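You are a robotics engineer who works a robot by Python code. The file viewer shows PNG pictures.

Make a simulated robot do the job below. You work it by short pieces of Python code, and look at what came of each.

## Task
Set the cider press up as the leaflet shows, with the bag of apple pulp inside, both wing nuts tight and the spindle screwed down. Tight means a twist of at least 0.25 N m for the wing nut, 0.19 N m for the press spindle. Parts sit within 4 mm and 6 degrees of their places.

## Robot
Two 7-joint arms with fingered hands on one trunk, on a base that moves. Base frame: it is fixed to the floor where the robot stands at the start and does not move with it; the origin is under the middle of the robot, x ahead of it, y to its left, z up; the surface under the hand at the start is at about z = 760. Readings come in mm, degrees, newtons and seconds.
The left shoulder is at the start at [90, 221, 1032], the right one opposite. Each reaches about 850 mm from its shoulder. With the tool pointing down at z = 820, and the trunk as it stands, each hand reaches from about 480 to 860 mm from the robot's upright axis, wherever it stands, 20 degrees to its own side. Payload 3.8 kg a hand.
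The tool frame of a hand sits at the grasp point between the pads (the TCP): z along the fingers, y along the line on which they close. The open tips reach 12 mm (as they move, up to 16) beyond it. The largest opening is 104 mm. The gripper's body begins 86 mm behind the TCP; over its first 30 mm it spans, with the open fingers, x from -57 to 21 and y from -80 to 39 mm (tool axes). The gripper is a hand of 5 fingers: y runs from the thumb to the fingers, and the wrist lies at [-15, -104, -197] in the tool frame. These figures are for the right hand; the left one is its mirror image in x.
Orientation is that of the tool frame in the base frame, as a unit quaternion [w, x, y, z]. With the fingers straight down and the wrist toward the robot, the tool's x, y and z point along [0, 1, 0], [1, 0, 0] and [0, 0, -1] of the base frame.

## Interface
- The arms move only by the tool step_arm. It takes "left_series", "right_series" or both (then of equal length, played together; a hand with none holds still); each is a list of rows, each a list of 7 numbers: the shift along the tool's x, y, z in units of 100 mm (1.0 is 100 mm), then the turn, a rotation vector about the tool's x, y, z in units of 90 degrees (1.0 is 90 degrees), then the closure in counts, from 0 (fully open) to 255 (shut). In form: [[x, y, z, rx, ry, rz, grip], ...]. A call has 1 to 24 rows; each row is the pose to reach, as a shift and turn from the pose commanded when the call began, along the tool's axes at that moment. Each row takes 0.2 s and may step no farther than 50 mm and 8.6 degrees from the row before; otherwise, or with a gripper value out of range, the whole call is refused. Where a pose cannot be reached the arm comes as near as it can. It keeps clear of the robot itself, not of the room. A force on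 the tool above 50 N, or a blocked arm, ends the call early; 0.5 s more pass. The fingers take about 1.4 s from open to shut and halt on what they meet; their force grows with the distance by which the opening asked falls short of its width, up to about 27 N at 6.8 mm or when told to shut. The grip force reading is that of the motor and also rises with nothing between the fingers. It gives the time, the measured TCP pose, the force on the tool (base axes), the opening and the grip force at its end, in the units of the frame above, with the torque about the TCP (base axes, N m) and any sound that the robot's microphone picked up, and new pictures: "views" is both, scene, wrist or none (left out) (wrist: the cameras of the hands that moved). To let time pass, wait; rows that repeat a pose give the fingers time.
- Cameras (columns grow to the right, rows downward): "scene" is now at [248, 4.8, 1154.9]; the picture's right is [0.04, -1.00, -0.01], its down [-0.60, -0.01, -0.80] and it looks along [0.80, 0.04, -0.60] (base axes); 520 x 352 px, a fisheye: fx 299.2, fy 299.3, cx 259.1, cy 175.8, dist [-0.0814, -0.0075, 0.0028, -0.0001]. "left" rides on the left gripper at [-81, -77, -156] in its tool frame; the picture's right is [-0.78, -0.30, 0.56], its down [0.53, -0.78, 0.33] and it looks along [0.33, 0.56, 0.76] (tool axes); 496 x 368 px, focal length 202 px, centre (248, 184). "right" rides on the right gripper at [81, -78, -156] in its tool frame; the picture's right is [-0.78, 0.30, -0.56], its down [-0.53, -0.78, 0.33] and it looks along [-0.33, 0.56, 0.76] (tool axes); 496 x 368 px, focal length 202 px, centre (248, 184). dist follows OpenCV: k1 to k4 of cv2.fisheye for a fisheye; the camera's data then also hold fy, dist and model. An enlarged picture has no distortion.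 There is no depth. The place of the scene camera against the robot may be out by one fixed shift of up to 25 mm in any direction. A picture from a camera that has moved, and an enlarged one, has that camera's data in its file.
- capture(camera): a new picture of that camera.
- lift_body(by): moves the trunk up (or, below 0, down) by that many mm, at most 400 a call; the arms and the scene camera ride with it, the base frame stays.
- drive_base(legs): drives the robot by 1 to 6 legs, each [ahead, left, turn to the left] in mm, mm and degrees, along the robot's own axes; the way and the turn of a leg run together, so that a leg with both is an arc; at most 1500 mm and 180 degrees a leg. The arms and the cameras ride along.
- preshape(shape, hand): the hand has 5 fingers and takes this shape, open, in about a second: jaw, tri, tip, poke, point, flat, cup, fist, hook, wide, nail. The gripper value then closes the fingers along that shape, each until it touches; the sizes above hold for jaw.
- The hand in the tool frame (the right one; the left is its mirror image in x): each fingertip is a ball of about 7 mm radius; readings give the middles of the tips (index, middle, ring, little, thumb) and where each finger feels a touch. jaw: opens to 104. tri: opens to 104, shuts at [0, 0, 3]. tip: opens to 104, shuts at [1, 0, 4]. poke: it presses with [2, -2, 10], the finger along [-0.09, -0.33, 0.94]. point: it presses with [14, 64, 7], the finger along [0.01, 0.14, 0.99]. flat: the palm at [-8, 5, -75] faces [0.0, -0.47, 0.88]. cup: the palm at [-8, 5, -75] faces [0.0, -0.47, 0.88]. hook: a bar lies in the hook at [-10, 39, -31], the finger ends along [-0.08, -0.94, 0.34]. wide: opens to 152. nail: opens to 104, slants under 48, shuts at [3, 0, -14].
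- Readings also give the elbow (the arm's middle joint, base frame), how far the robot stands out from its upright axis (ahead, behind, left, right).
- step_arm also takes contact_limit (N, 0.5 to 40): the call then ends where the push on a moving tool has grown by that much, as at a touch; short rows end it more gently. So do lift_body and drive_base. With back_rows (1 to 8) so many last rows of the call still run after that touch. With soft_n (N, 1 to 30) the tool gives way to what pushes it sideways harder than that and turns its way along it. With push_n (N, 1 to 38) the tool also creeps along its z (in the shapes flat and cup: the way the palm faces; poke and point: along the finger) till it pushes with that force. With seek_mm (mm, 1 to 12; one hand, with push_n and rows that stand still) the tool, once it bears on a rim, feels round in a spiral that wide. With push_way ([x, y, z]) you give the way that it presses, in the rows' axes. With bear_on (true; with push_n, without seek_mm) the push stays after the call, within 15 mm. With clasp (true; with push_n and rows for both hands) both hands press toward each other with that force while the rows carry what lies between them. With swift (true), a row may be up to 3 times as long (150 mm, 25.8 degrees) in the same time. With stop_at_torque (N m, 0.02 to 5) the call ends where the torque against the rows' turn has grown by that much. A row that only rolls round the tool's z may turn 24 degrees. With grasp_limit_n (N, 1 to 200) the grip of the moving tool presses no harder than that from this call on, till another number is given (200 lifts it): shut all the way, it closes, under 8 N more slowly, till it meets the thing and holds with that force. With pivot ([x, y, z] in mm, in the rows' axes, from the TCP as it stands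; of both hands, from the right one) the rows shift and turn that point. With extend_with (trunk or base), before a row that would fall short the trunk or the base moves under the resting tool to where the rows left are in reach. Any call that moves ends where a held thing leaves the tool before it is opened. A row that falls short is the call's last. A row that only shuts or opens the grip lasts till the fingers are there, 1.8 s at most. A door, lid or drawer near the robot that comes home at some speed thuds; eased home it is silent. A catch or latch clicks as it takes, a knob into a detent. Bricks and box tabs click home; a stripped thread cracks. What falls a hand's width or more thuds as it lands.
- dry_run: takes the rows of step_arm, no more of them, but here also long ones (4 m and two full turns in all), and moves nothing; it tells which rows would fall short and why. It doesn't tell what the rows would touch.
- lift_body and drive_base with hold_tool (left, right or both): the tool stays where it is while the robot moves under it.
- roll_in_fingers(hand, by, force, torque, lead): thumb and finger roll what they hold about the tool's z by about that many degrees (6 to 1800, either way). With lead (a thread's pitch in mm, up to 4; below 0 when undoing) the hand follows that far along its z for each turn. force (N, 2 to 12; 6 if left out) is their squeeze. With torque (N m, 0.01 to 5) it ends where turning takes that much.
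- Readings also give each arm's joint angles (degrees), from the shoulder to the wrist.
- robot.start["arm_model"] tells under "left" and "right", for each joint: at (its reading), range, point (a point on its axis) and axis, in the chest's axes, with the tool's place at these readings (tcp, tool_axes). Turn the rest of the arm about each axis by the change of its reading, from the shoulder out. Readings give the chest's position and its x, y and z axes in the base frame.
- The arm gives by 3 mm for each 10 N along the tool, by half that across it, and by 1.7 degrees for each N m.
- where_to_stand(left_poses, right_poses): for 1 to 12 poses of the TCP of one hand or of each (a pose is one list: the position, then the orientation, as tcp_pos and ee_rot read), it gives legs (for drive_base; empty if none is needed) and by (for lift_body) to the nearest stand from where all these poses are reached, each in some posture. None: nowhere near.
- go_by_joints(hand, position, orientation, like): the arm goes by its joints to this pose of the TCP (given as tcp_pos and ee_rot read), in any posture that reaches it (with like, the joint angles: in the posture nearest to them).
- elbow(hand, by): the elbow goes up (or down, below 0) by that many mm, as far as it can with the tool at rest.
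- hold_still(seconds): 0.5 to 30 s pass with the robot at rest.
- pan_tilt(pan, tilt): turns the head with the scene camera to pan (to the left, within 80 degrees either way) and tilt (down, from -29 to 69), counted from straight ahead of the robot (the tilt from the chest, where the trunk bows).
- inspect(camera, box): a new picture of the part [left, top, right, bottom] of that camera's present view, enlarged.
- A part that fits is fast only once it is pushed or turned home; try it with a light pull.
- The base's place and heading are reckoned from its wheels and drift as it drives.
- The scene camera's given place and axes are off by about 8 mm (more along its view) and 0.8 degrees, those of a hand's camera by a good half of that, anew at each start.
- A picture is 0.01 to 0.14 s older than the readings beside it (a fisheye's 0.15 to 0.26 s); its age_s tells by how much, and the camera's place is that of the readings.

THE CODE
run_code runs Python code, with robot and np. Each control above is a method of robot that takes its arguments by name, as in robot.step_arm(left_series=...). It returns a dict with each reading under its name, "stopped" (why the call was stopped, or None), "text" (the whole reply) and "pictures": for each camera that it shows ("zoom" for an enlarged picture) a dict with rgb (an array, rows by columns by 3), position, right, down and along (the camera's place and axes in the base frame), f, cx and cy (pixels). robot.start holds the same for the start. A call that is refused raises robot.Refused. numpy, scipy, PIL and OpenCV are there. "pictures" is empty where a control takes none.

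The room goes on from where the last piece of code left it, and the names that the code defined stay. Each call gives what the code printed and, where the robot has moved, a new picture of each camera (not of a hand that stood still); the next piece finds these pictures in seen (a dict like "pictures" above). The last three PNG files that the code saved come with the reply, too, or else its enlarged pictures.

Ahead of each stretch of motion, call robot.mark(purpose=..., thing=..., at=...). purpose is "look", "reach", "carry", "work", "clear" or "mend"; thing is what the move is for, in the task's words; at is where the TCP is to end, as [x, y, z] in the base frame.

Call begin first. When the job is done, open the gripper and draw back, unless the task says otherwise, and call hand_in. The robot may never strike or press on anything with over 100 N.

Request:
begin()

```text
The code runs in /workdir/runs/start0.
time_s: 0.0
left_tcp_pos: [500.2, 285.4, 1046.5]
left_ee_rot: [0.0, 0.707, 0.707, 0.0]
left_force: [0.4, -0.3, -0.4]
left_ft_torque: [0.02, 0.03, -0.02]
left_opening: 103.9
left_grip_force: 0.0
left_shape: jaw
left_fingertips: [[-6.5, 58.4, 3.0], [10.8, 59.2, 4.3], [28.3, 59.7, 0.3], [43.2, 58.1, -18.6], [0.0, -59.4, 2.3]]
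left_joint angles: [82.1, 54.2, -18.8, 115.7, 66.2, -115.2, 35.3]
left_elbow: [264.5, 451.2, 984.3]
right_tcp_pos: [493.2, -66.9, 1060.9]
right_ee_rot: [-0.001, 0.707, 0.707, 0.001]
right_force: [-0.3, 0.6, -0.4]
right_ft_torque: [0.02, 0.01, -0.03]
right_opening: 103.4
right_grip_force: 0.1
right_shape: jaw
right_fingertips: [[6.0, 58.7, 3.7], [-11.2, 59.3, 4.1], [-27.8, 59.0, -0.2], [-42.9, 57.3, -19.4], [0.5, -59.1, 2.3]]
right_joint angles: [113.5, 32.2, -57.1, 111.5, -109.1, 112.7, -111.9]
right_elbow: [347.9, -357.2, 1080.0]
trunk travel left (down, up): [-125.0, 331.0]
robot x, y, heading: [-2.4, -0.7, 0.0]
stands out: [577.0, 316.0, 532.0, 428.0]
chest position: [52.7, -1.9, 1043.4]
chest axes: [[0.9592, 0.0, -0.2826], [0.0, 1.0, -0.0001], [0.2826, 0.0001, 0.9592]]
head pan, tilt: [2.2, 20.4]
at 0 s; pictures: scene, right, left
```

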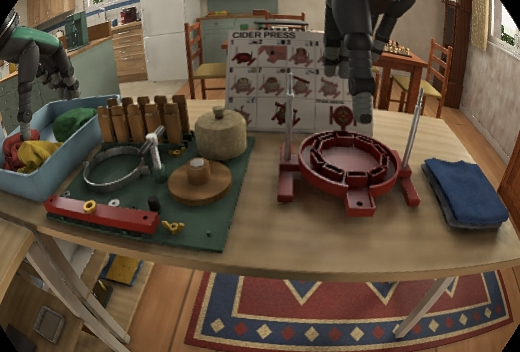

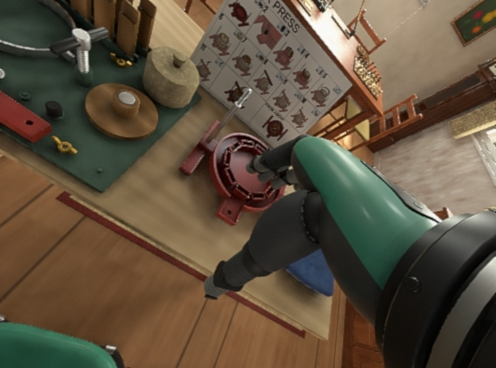

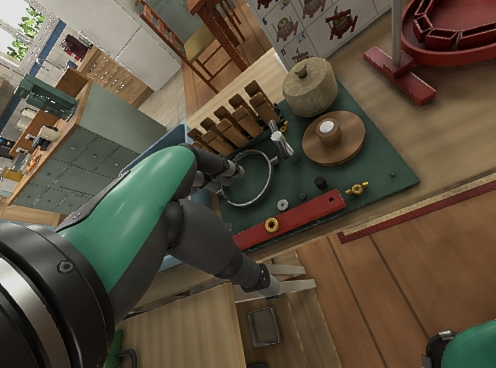

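```python
from PIL import Image
def save(p,name,scale=1):
    im=Image.fromarray(p['rgb'].astype('uint8'))
    if scale!=1: im=im.resize((int(im.width*scale),int(im.height*scale)),Image.LANCZOS)
    im.save(name)
r=robot.inspect(camera='scene',box=[220,20,380,140]); save(r['pictures']['zoom'],'a.png')
print({k:(v if k!='rgb' else v.shape) for k,v in r['pictures']['zoom'].items()})
r=robot.inspect(camera='right',box=[185,0,345,150]); save(r['pictures']['zoom'],'b.png')
r=robot.inspect(camera='scene',box=[35,85,265,260]); save(r['pictures']['zoom'],'c.png')
print(robot.start.keys())
print(robot.start['arm_model'])
for k,p in robot.start['pictures'].items(): print(k,{k:(v if k!='rgb' else v.shape) for k,v in p.items()})
```

```text
{'position': array([ 248. ,    4.8, 1154.9]), 'right': array([ 0.0363, -0.9993, -0.0106]), 'down': array([-0.5996, -0.0132, -0.8002]), 'along': array([ 0.7995,  0.0354, -0.5996]), 'f': 797.8, 'cx': 119.1, 'cy': 566.1, 'age_s': 0.236, 'rgb': (520, 520, 3)}
dict_keys(['stopped', 'text', 'time_s', 'left_tcp_pos', 'left_ee_rot', 'left_force', 'left_ft_torque', 'left_opening', 'left_grip_force', 'left_shape', 'left_fingertips', 'left_joint angles', 'left_elbow', 'right_tcp_pos', 'right_ee_rot', 'right_force', 'right_ft_torque', 'right_opening', 'right_grip_force', 'right_shape', 'right_fingertips', 'right_joint angles', 'right_elbow', 'trunk travel left (down, up)', 'robot x, y, heading', 'stands out', 'chest position', 'chest axes', 'head pan, tilt', 'pictures', 'arm_model'])
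{'left': {'at': [82.07, 54.21, -18.84, 115.75, 66.25, -115.17, 35.28], 'range': [[-66.0, 170.0], [-23.0, 147.0], [-147.0, 147.0], [2.0, 144.0], [-164.0, 164.0], [-115.0, 115.0], [-172.0, 172.0]], 'point': [[39.6, 152.0, 0.2], [39.6, 221.0, 0.2], [90.3, 292.1, -6.9], [220.3, 452.3, 3.4], [251.1, 416.7, 101.7], [273.3, 300.1, 290.6], [317.5, 300.2, 257.8]], 'axis': [[0.0, -1.0, -0.0001], [0.1376, -0.0001, 0.9905], [-0.5792, -0.8112, 0.0804], [0.716, -0.5534, -0.4255], [-0.0994, 0.5225, -0.8468], [-0.344, -0.8166, -0.4635], [-0.8028, -0.0002, 0.5963]], 'slides': [False, False, False, False, False, False, False], 'tcp': [429.2, 285.2, 130.8], 'tool_axes': [[-0.0004, 1.0, -0.0002], [0.9593, 0.0004, 0.2823], [0.2823, 0.0, -0.9593]]}, 'right': {'at': [113.46, 32.16, -57.07, 111.49, -109.12, 112.68, -111.88], 'range': [[-66.0, 170.0], [-23.0, 147.0], [-147.0, 147.0], [2.0, 144.0], [-164.0, 164.0], [-115.0, 115.0], [-172.0, 172.0]], 'point': [[39.6, -152.1, 0.2], [39.6, -221.2, 0.2], [107.6, -267.8, 29.7], [272.1, -355.6, 118.7], [284.5, -272.7, 188.4], [261.2, -81.7, 301.3], [305.4, -81.7, 268.5]], 'axis': [[0.0, -1.0, -0.0001], [0.3984, 0.0001, -0.9172], [0.7765, -0.5323, 0.3372], [-0.5998, -0.4603, 0.6546], [-0.1047, 0.8561, 0.5061], [-0.5531, 0.3728, -0.745], [0.8029, 0.0001, -0.5961]], 'slides': [False, False, False, False, False, False, False], 'tcp': [417.1, -66.7, 141.5], 'tool_axes': [[0.0, 1.0, 0.0001], [0.9593, 0.0, 0.2825], [0.2825, 0.0001, -0.9593]]}}
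scene {'position': array([ 248. ,    4.8, 1154.9]), 'right': array([ 0.0363, -0.9993, -0.0106]), 'down': array([-0.5996, -0.0132, -0.8002]), 'along': array([ 0.7995,  0.0354, -0.5996]), 'f': 299.2, 'cx': 259.1, 'cy': 175.8, 'fy': 299.3, 'dist': array([-0.0814, -0.0075,  0.0028, -0.0001]), 'model': 'fisheye', 'age_s': 0.236, 'rgb': (352, 520, 3)}
right {'position': array([ 414.8,   14.9, 1215.3]), 'right': array([ 0.2973, -0.7758,  0.5566]), 'down': array([-0.7766, -0.5356, -0.3318]), 'along': array([ 0.5555, -0.3335, -0.7616]), 'f': 202.1, 'cx': 248.0, 'cy': 184.0, 'age_s': 0.031, 'rgb': (368, 496, 3)}
left {'position': array([ 423.5,  203.5, 1203.2]), 'right': array([-0.2958, -0.7768, -0.5559]), 'down': array([-0.7784,  0.5333, -0.3312]), 'along': array([ 0.5537,  0.3347, -0.7624]), 'f': 202.1, 'cx': 248.0, 'cy': 184.0, 'age_s': 0.046, 'rgb': (368, 496, 3)}
at 0 s; pictures: a.png, b.png, c.png
```

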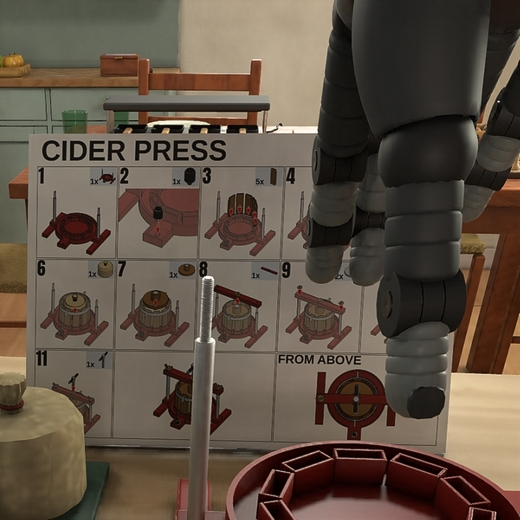

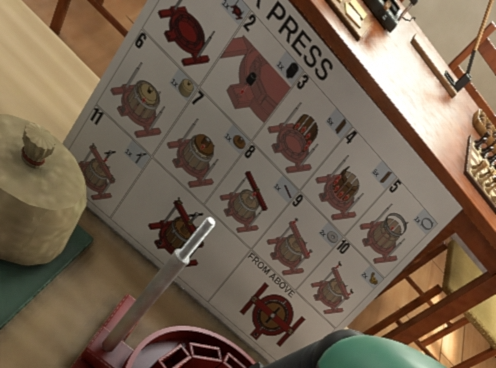

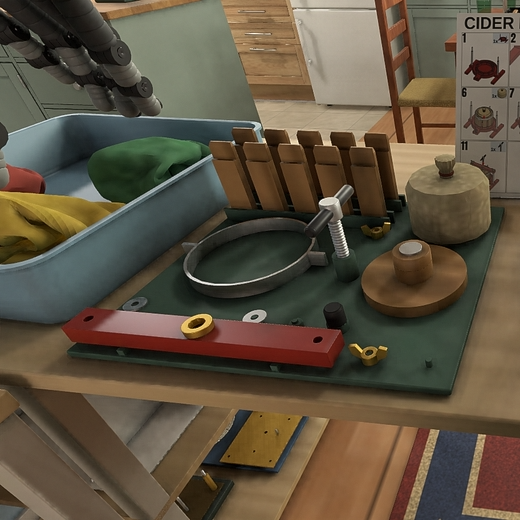

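```python
def Z(cam,box,name=None,scale=1):
    r=robot.inspect(camera=cam,box=box); p=r['pictures']['zoom']
    if name: save(p,name,scale)
    return p
Z('scene',[226,38,284,96],'a.png',1.8)
Z('scene',[270,38,328,96],'b.png',1.8)
Z('scene',[226,80,284,138],'c.png',1.8)
```

```text
at 0 s; pictures: a.png, b.png, c.png
```

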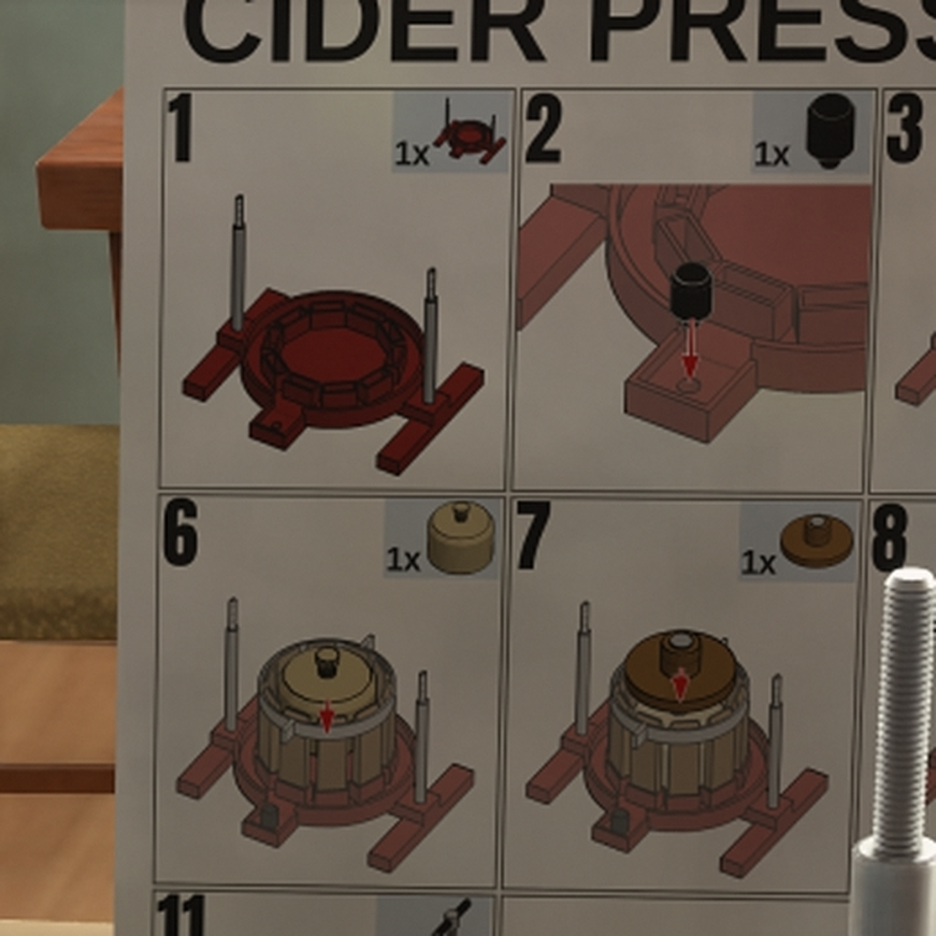

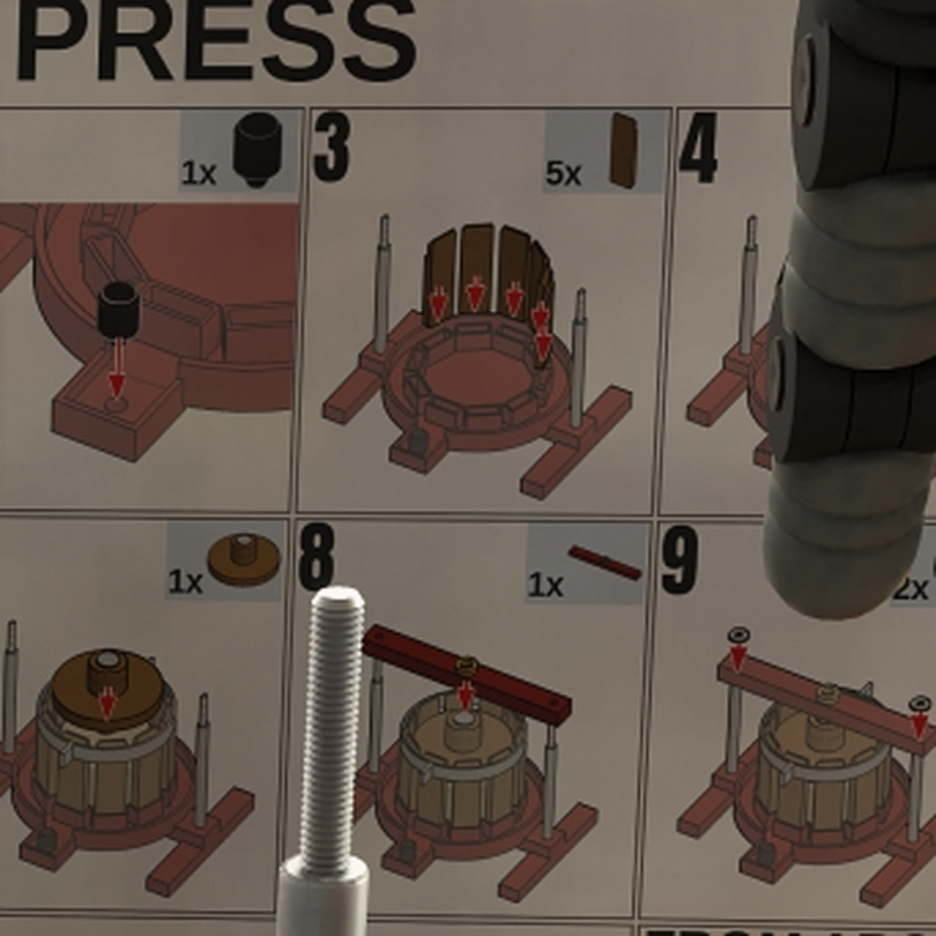

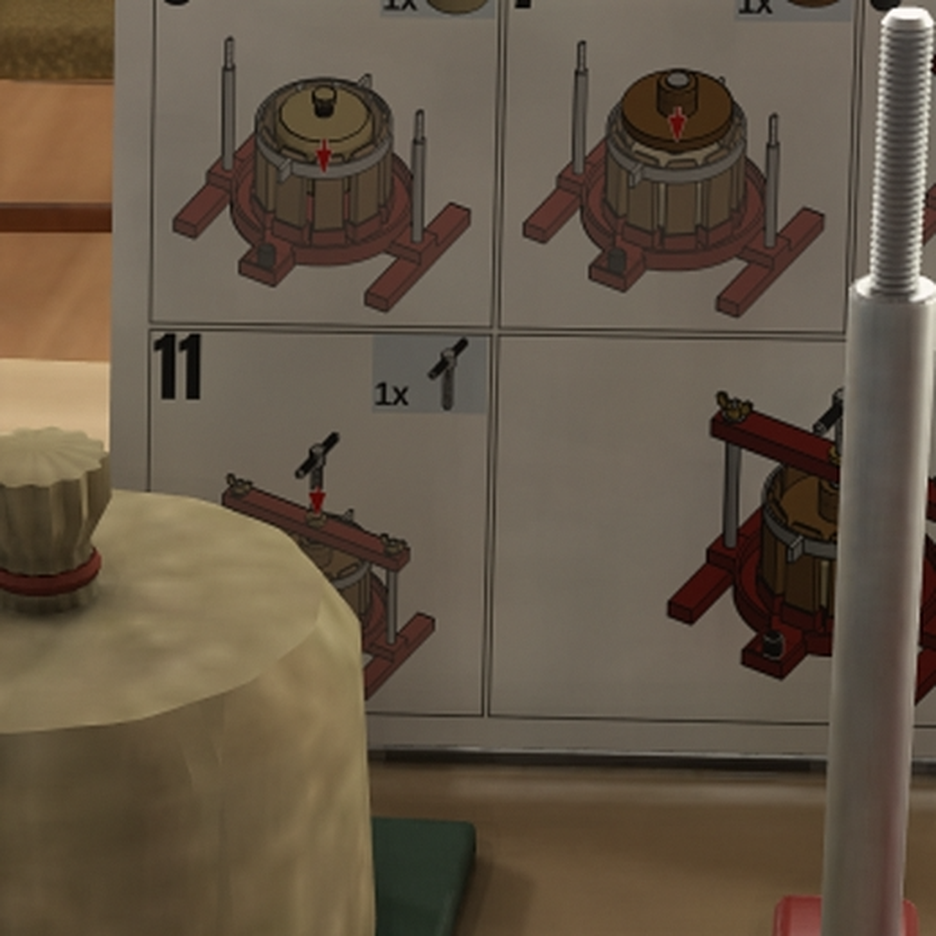

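```python
Z('right',[265,45,345,105],'a.png',2)
Z('right',[245,85,325,145],'b.png',2)
Z('scene',[265,90,360,138],'c.png',1.8)
```

```text
at 0 s; pictures: a.png, b.png, c.png
```

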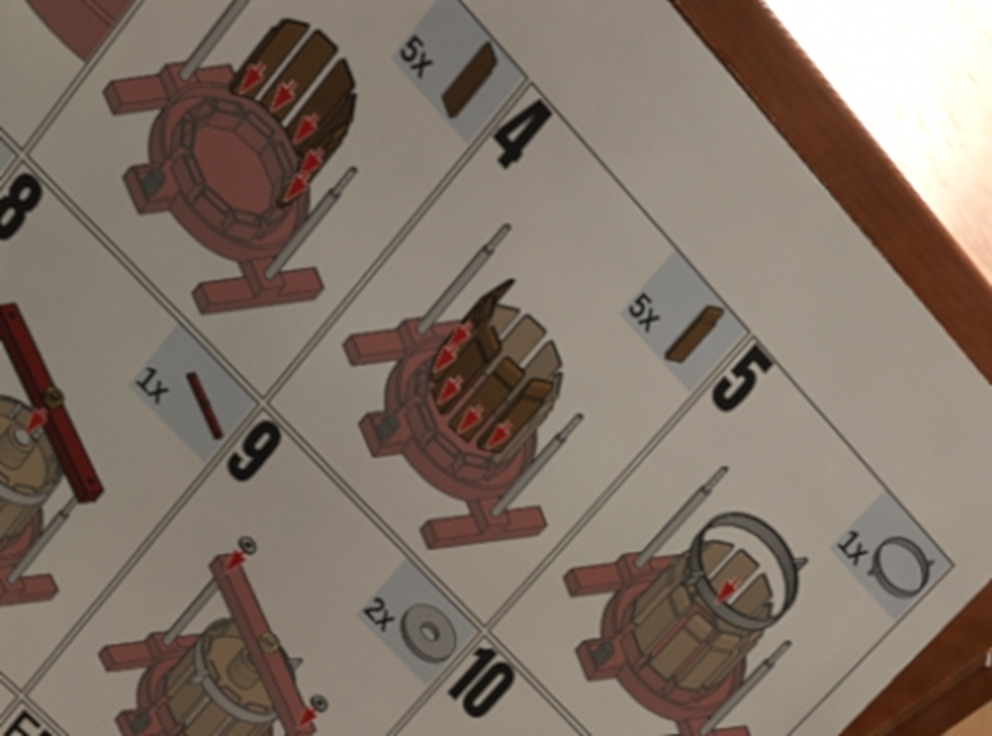

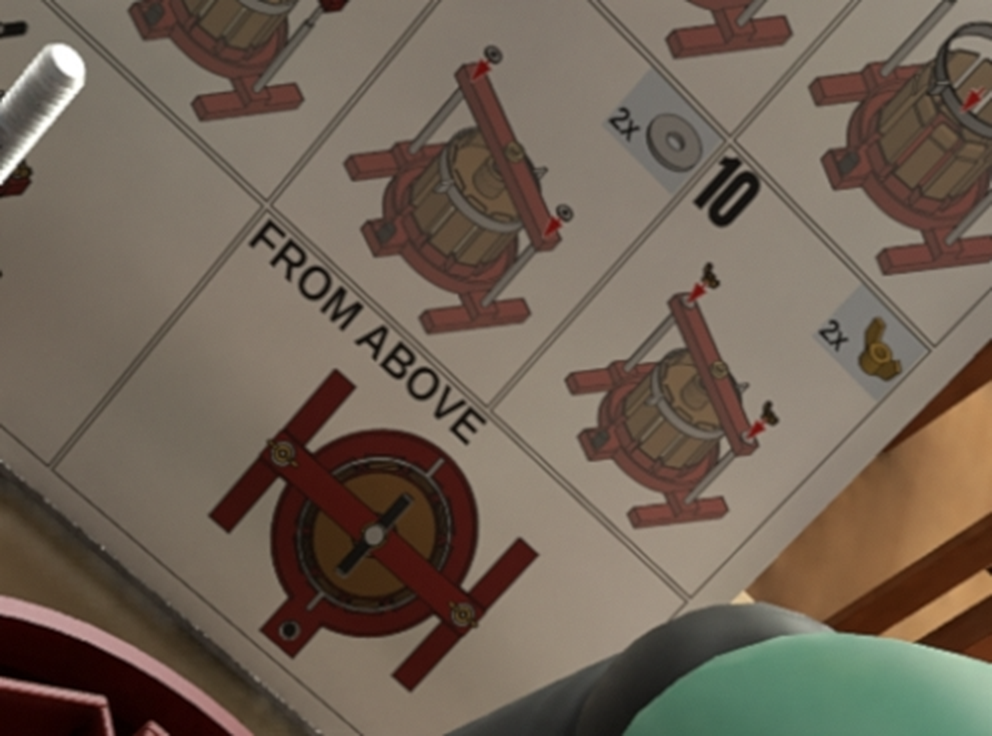

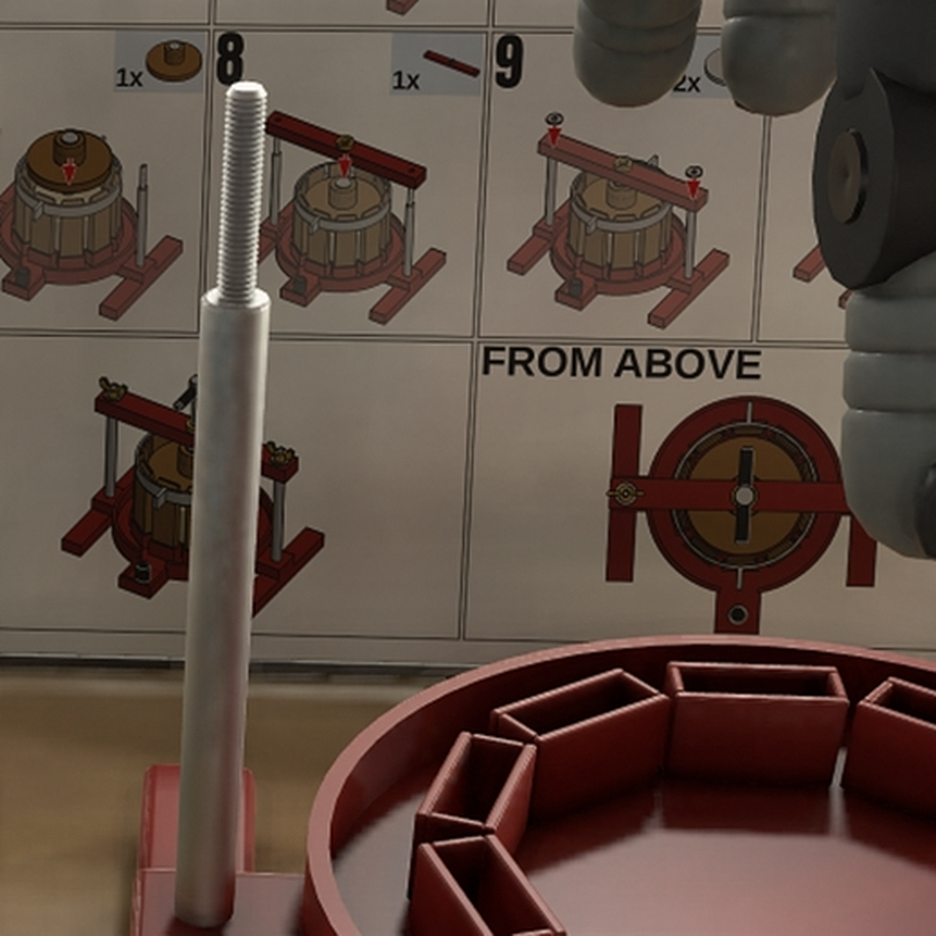

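```python
S={}
S['staves']=Z('scene',[115,85,205,160],'a.png',2)
S['base']=Z('scene',[270,85,430,225],'b.png',2)
S['lst']=Z('left',[180,70,300,170],'c.png',2)
```

```text
at 0 s; pictures: a.png, b.png, c.png
```

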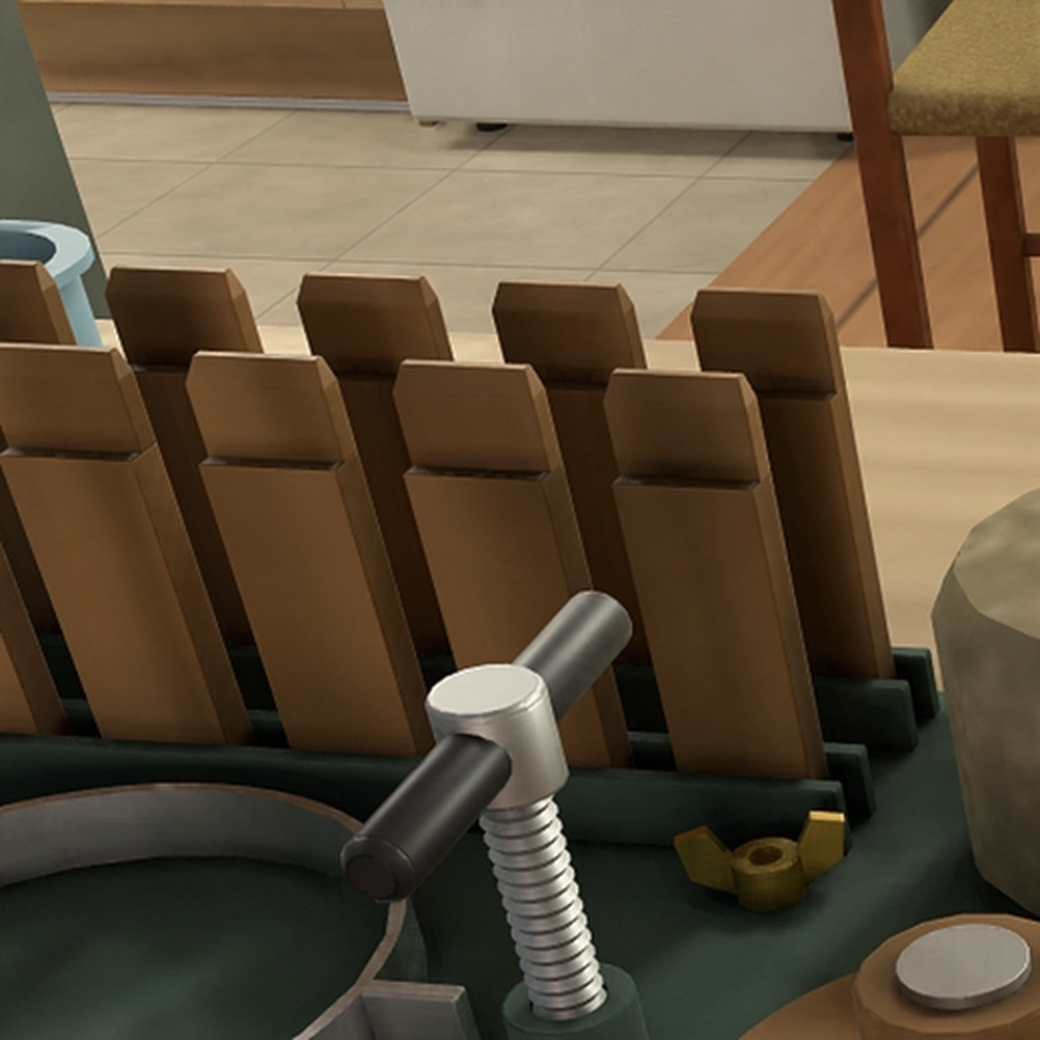

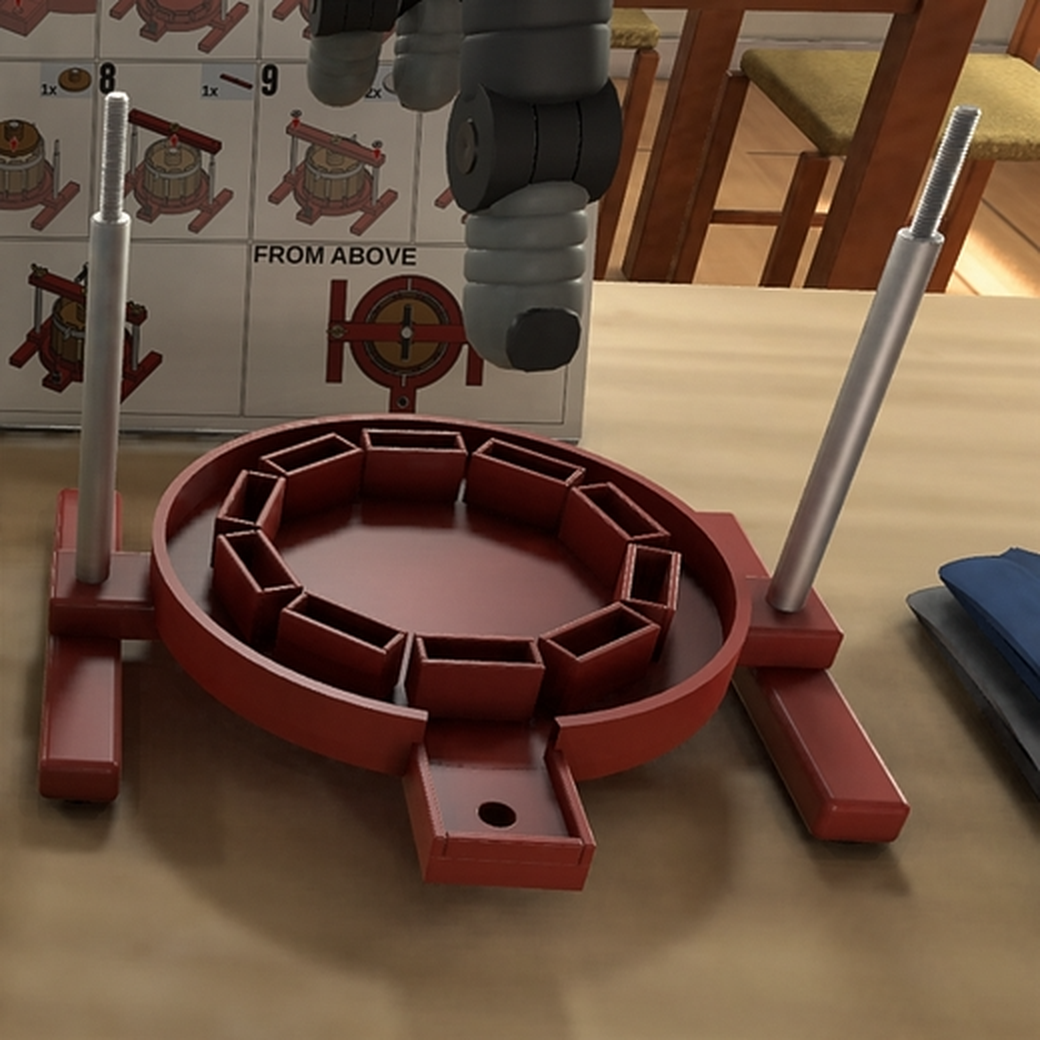

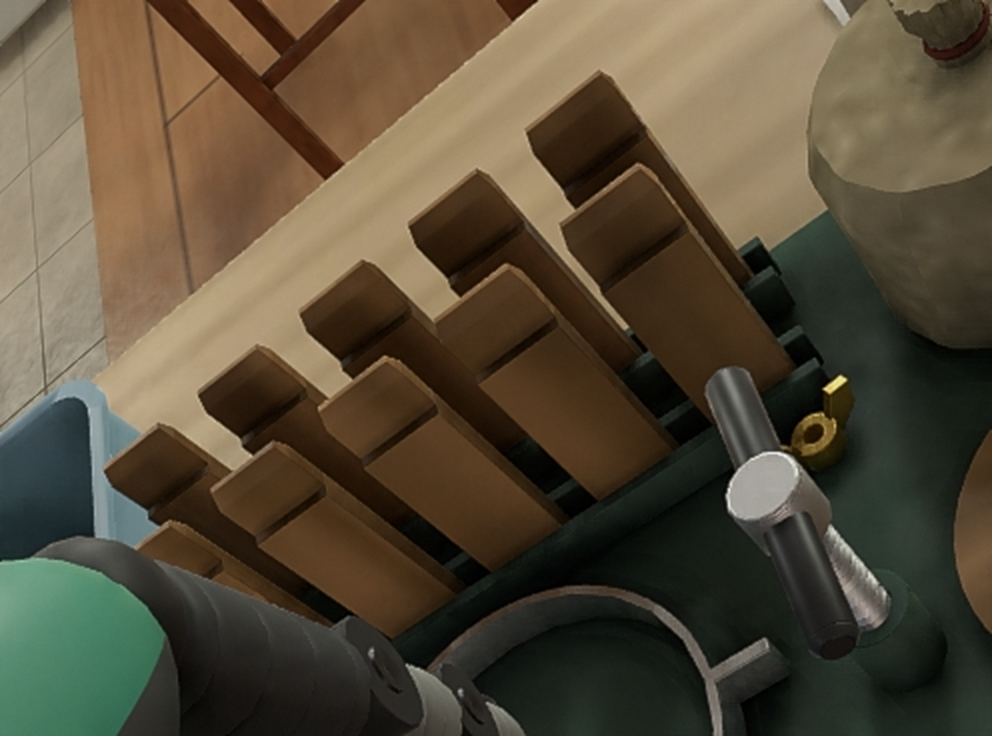

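```python
S['small']=Z('scene',[130,185,230,255],'a.png',2)
S['hoop']=Z('scene',[75,120,185,210],'b.png',2)
S['lsm']=Z('left',[250,150,400,250],'c.png',2)
```

```text
at 0 s; pictures: a.png, b.png, c.png
```

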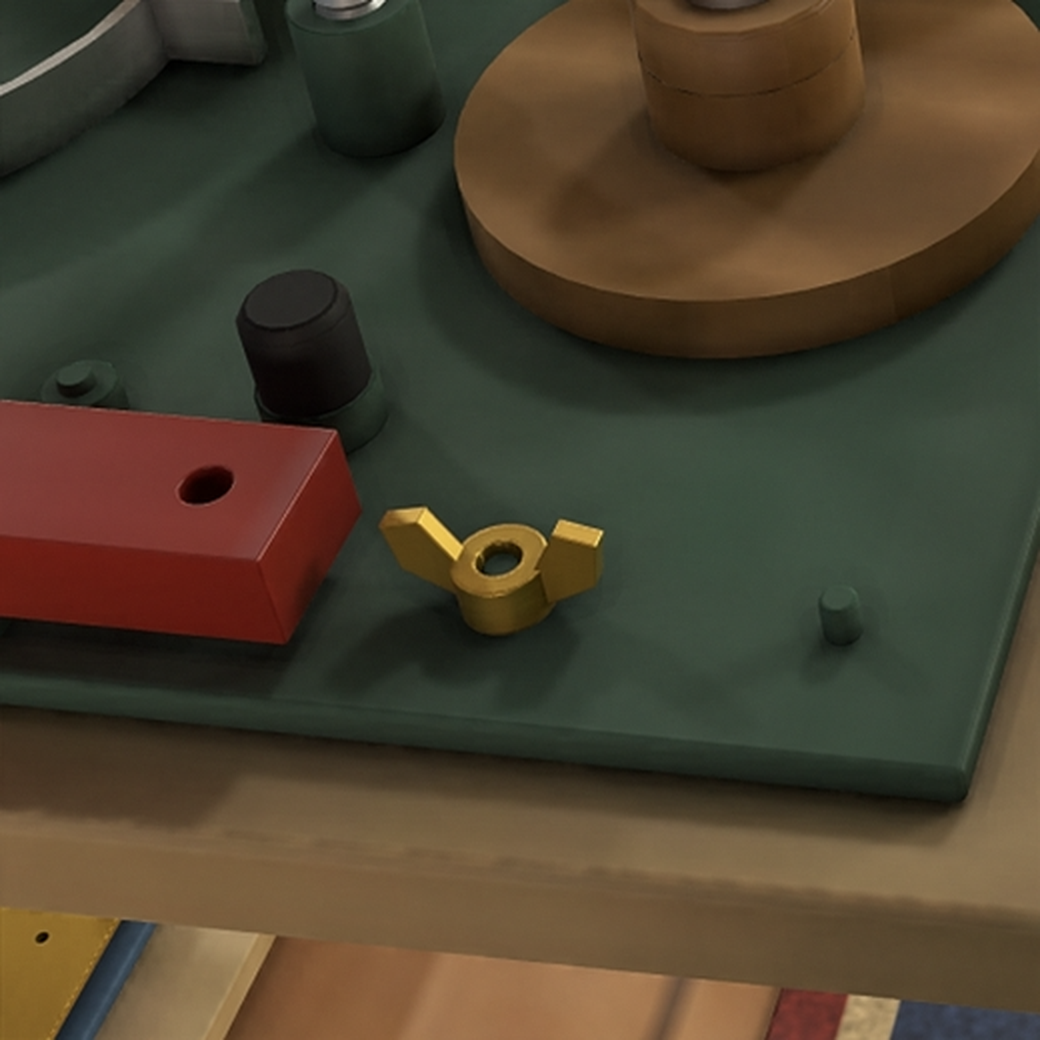

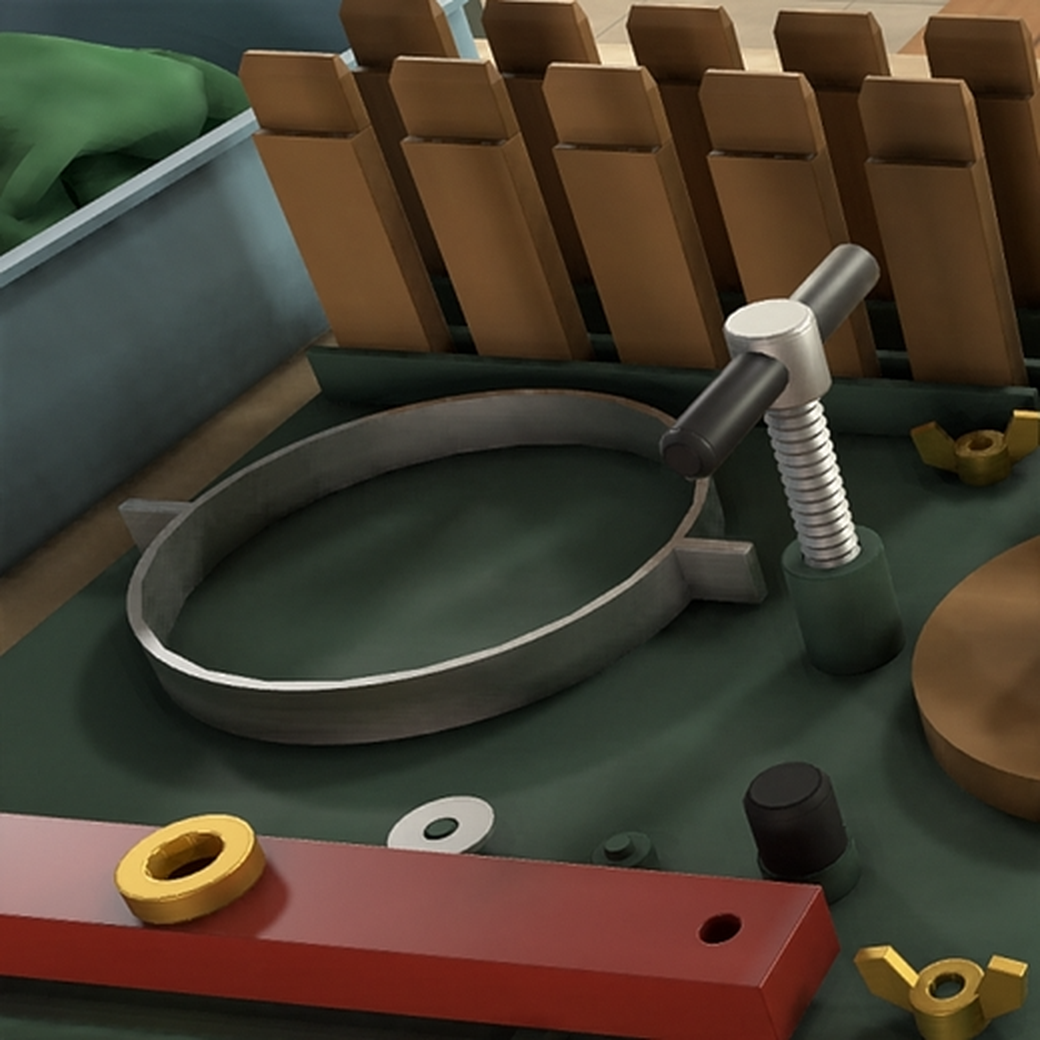

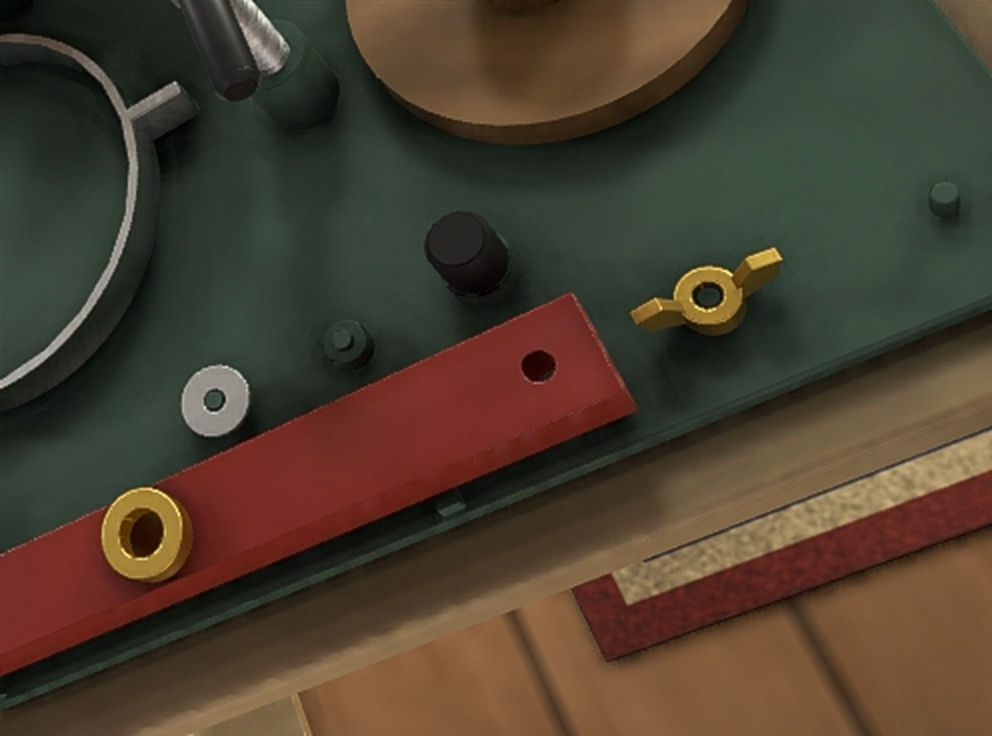

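```python
S['wash']=Z('scene',[40,175,110,230],'a.png',2)
S['rr']=Z('right',[0,0,150,170],'b.png',2)
S['bag']=Z('scene',[155,95,265,215],'c.png',2)
```

```text
at 0 s; pictures: a.png, b.png, c.png
```

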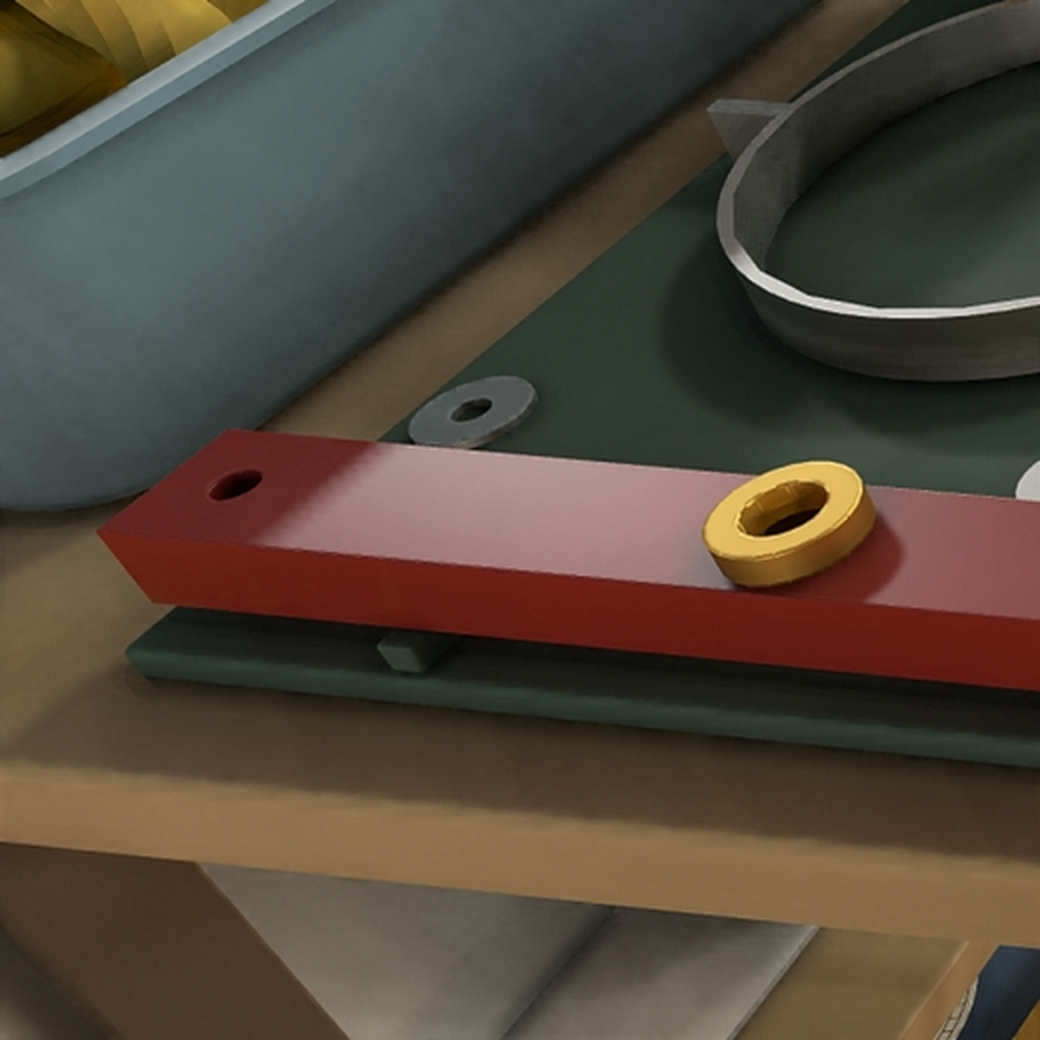

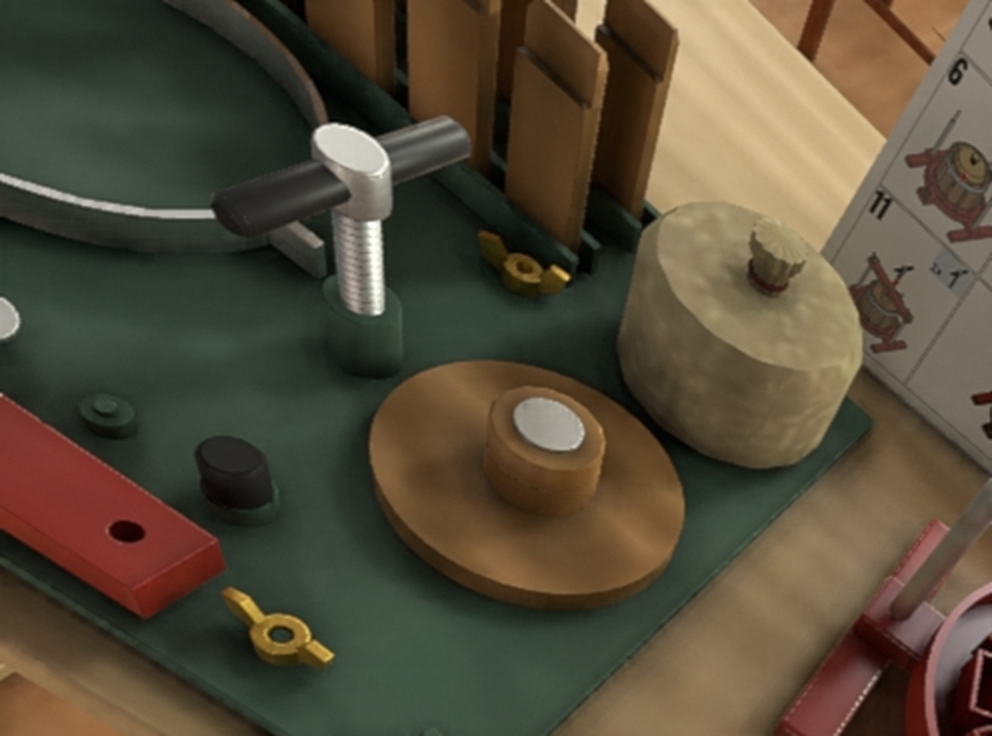

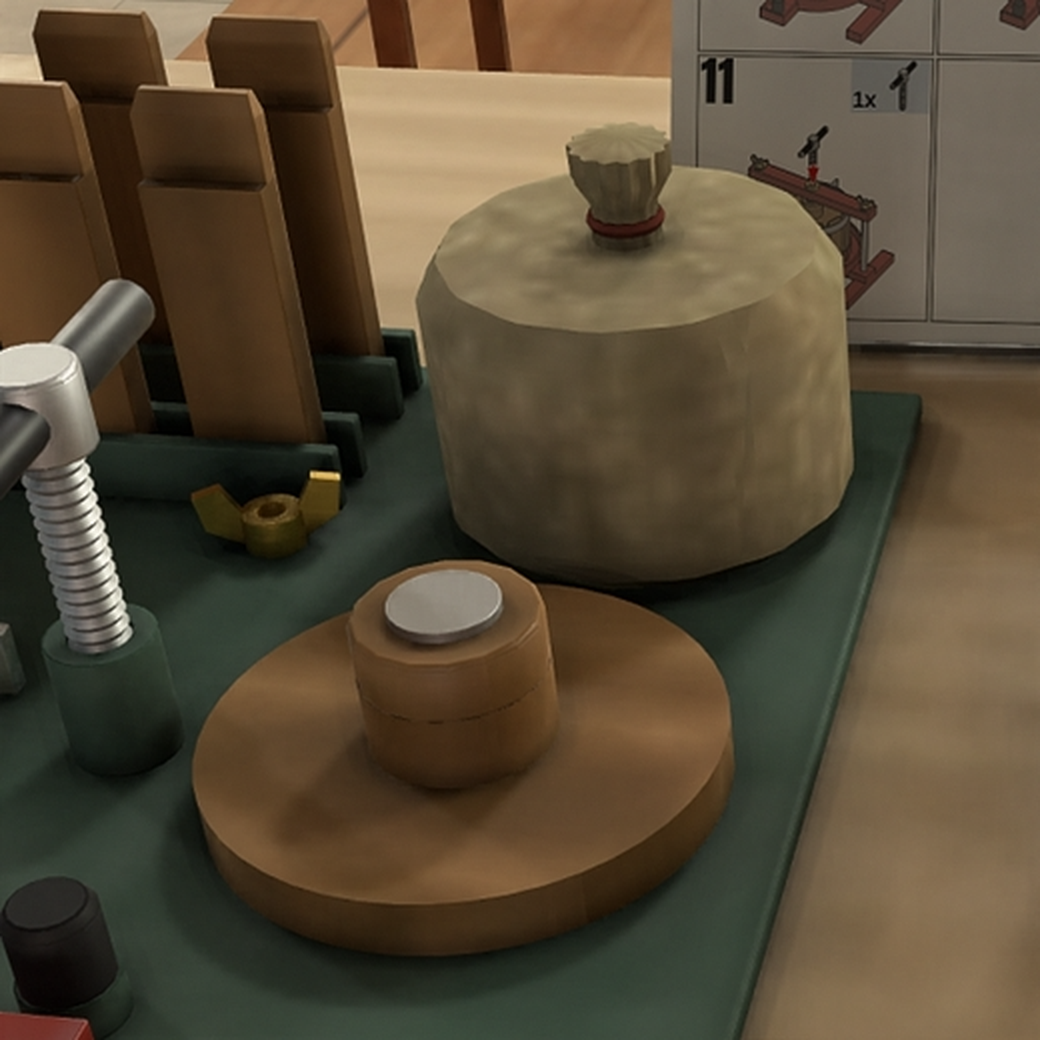

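```python
import time, os
print(os.cpu_count())
import cv2
from scipy.spatial.transform import Rotation as Rot
from scipy.optimize import least_squares
np.set_printoptions(precision=2,suppress=True,linewidth=160)
def ray(p,u,v,s=1):
    d=p['along']+p['right']*(u/s-p['cx'])/p['f']+p['down']*(v/s-p['cy'])/p['f']
    return np.array(p['position'],float),d/np.linalg.norm(d)
def tri(rays):
    A=np.zeros((3,3));b=np.zeros(3)
    for o,d in rays:
        M=np.eye(3)-np.outer(d,d);A+=M;b+=M@o
    X=np.linalg.solve(A,b)
    return X,[float(np.linalg.norm(np.cross(X-o,d))) for o,d in rays]
def onz(r,z):
    o,d=r;return o+d*(z-o[2])/d[2]
pts={'beamholeR':[('small',206,484),('lsm',538,365),('rr',126,531)],
'nutA':[('small',498,557),('lsm',708,296),('rr',281,635)],
'plug':[('small',290,298),('lsm',459,238),('rr',230,453)],
'plate':[('bag',443,601),('rr',549,422)],
'spindle':[('staves',485,688),('lst',763,488),('rr',351,150)],
'nutB':[('staves',765,854),('lst',814,432),('rr',523,267)],
'knot':[('bag',618,143),('rr',778,240)]}
for k,v in pts.items():
    X,e=tri([ray(S[n],u,w,2) for n,u,w in v]);print(k,X,np.array(e))
t=time.time();S['rbase']=Z('right',[175,80,295,230],'a.png',2);print(time.time()-t)
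S['lbase']=Z('left',[350,0,496,110],'b.png',2)
S['lmat']=Z('left',[270,50,430,200],'c.png',2)
```

```text
2
beamholeR [564.33 218.77 822.84] [10.76  5.7   5.46]
nutA [565.22 171.3  803.99] [10.71  6.02  5.08]
plug [608.95 218.45 826.31] [10.67  5.47  5.41]
plate [677.34 141.49 861.36] [6.97 6.97]
spindle [704.44 238.27 898.81] [11.11  5.81  5.48]
nutB [798.23 226.52 802.56] [11.33  5.08  6.39]
knot [798.44 116.37 915.11] [7.54 7.54]
1.3214752674102783
at 0 s; pictures: a.png, b.png, c.png
```

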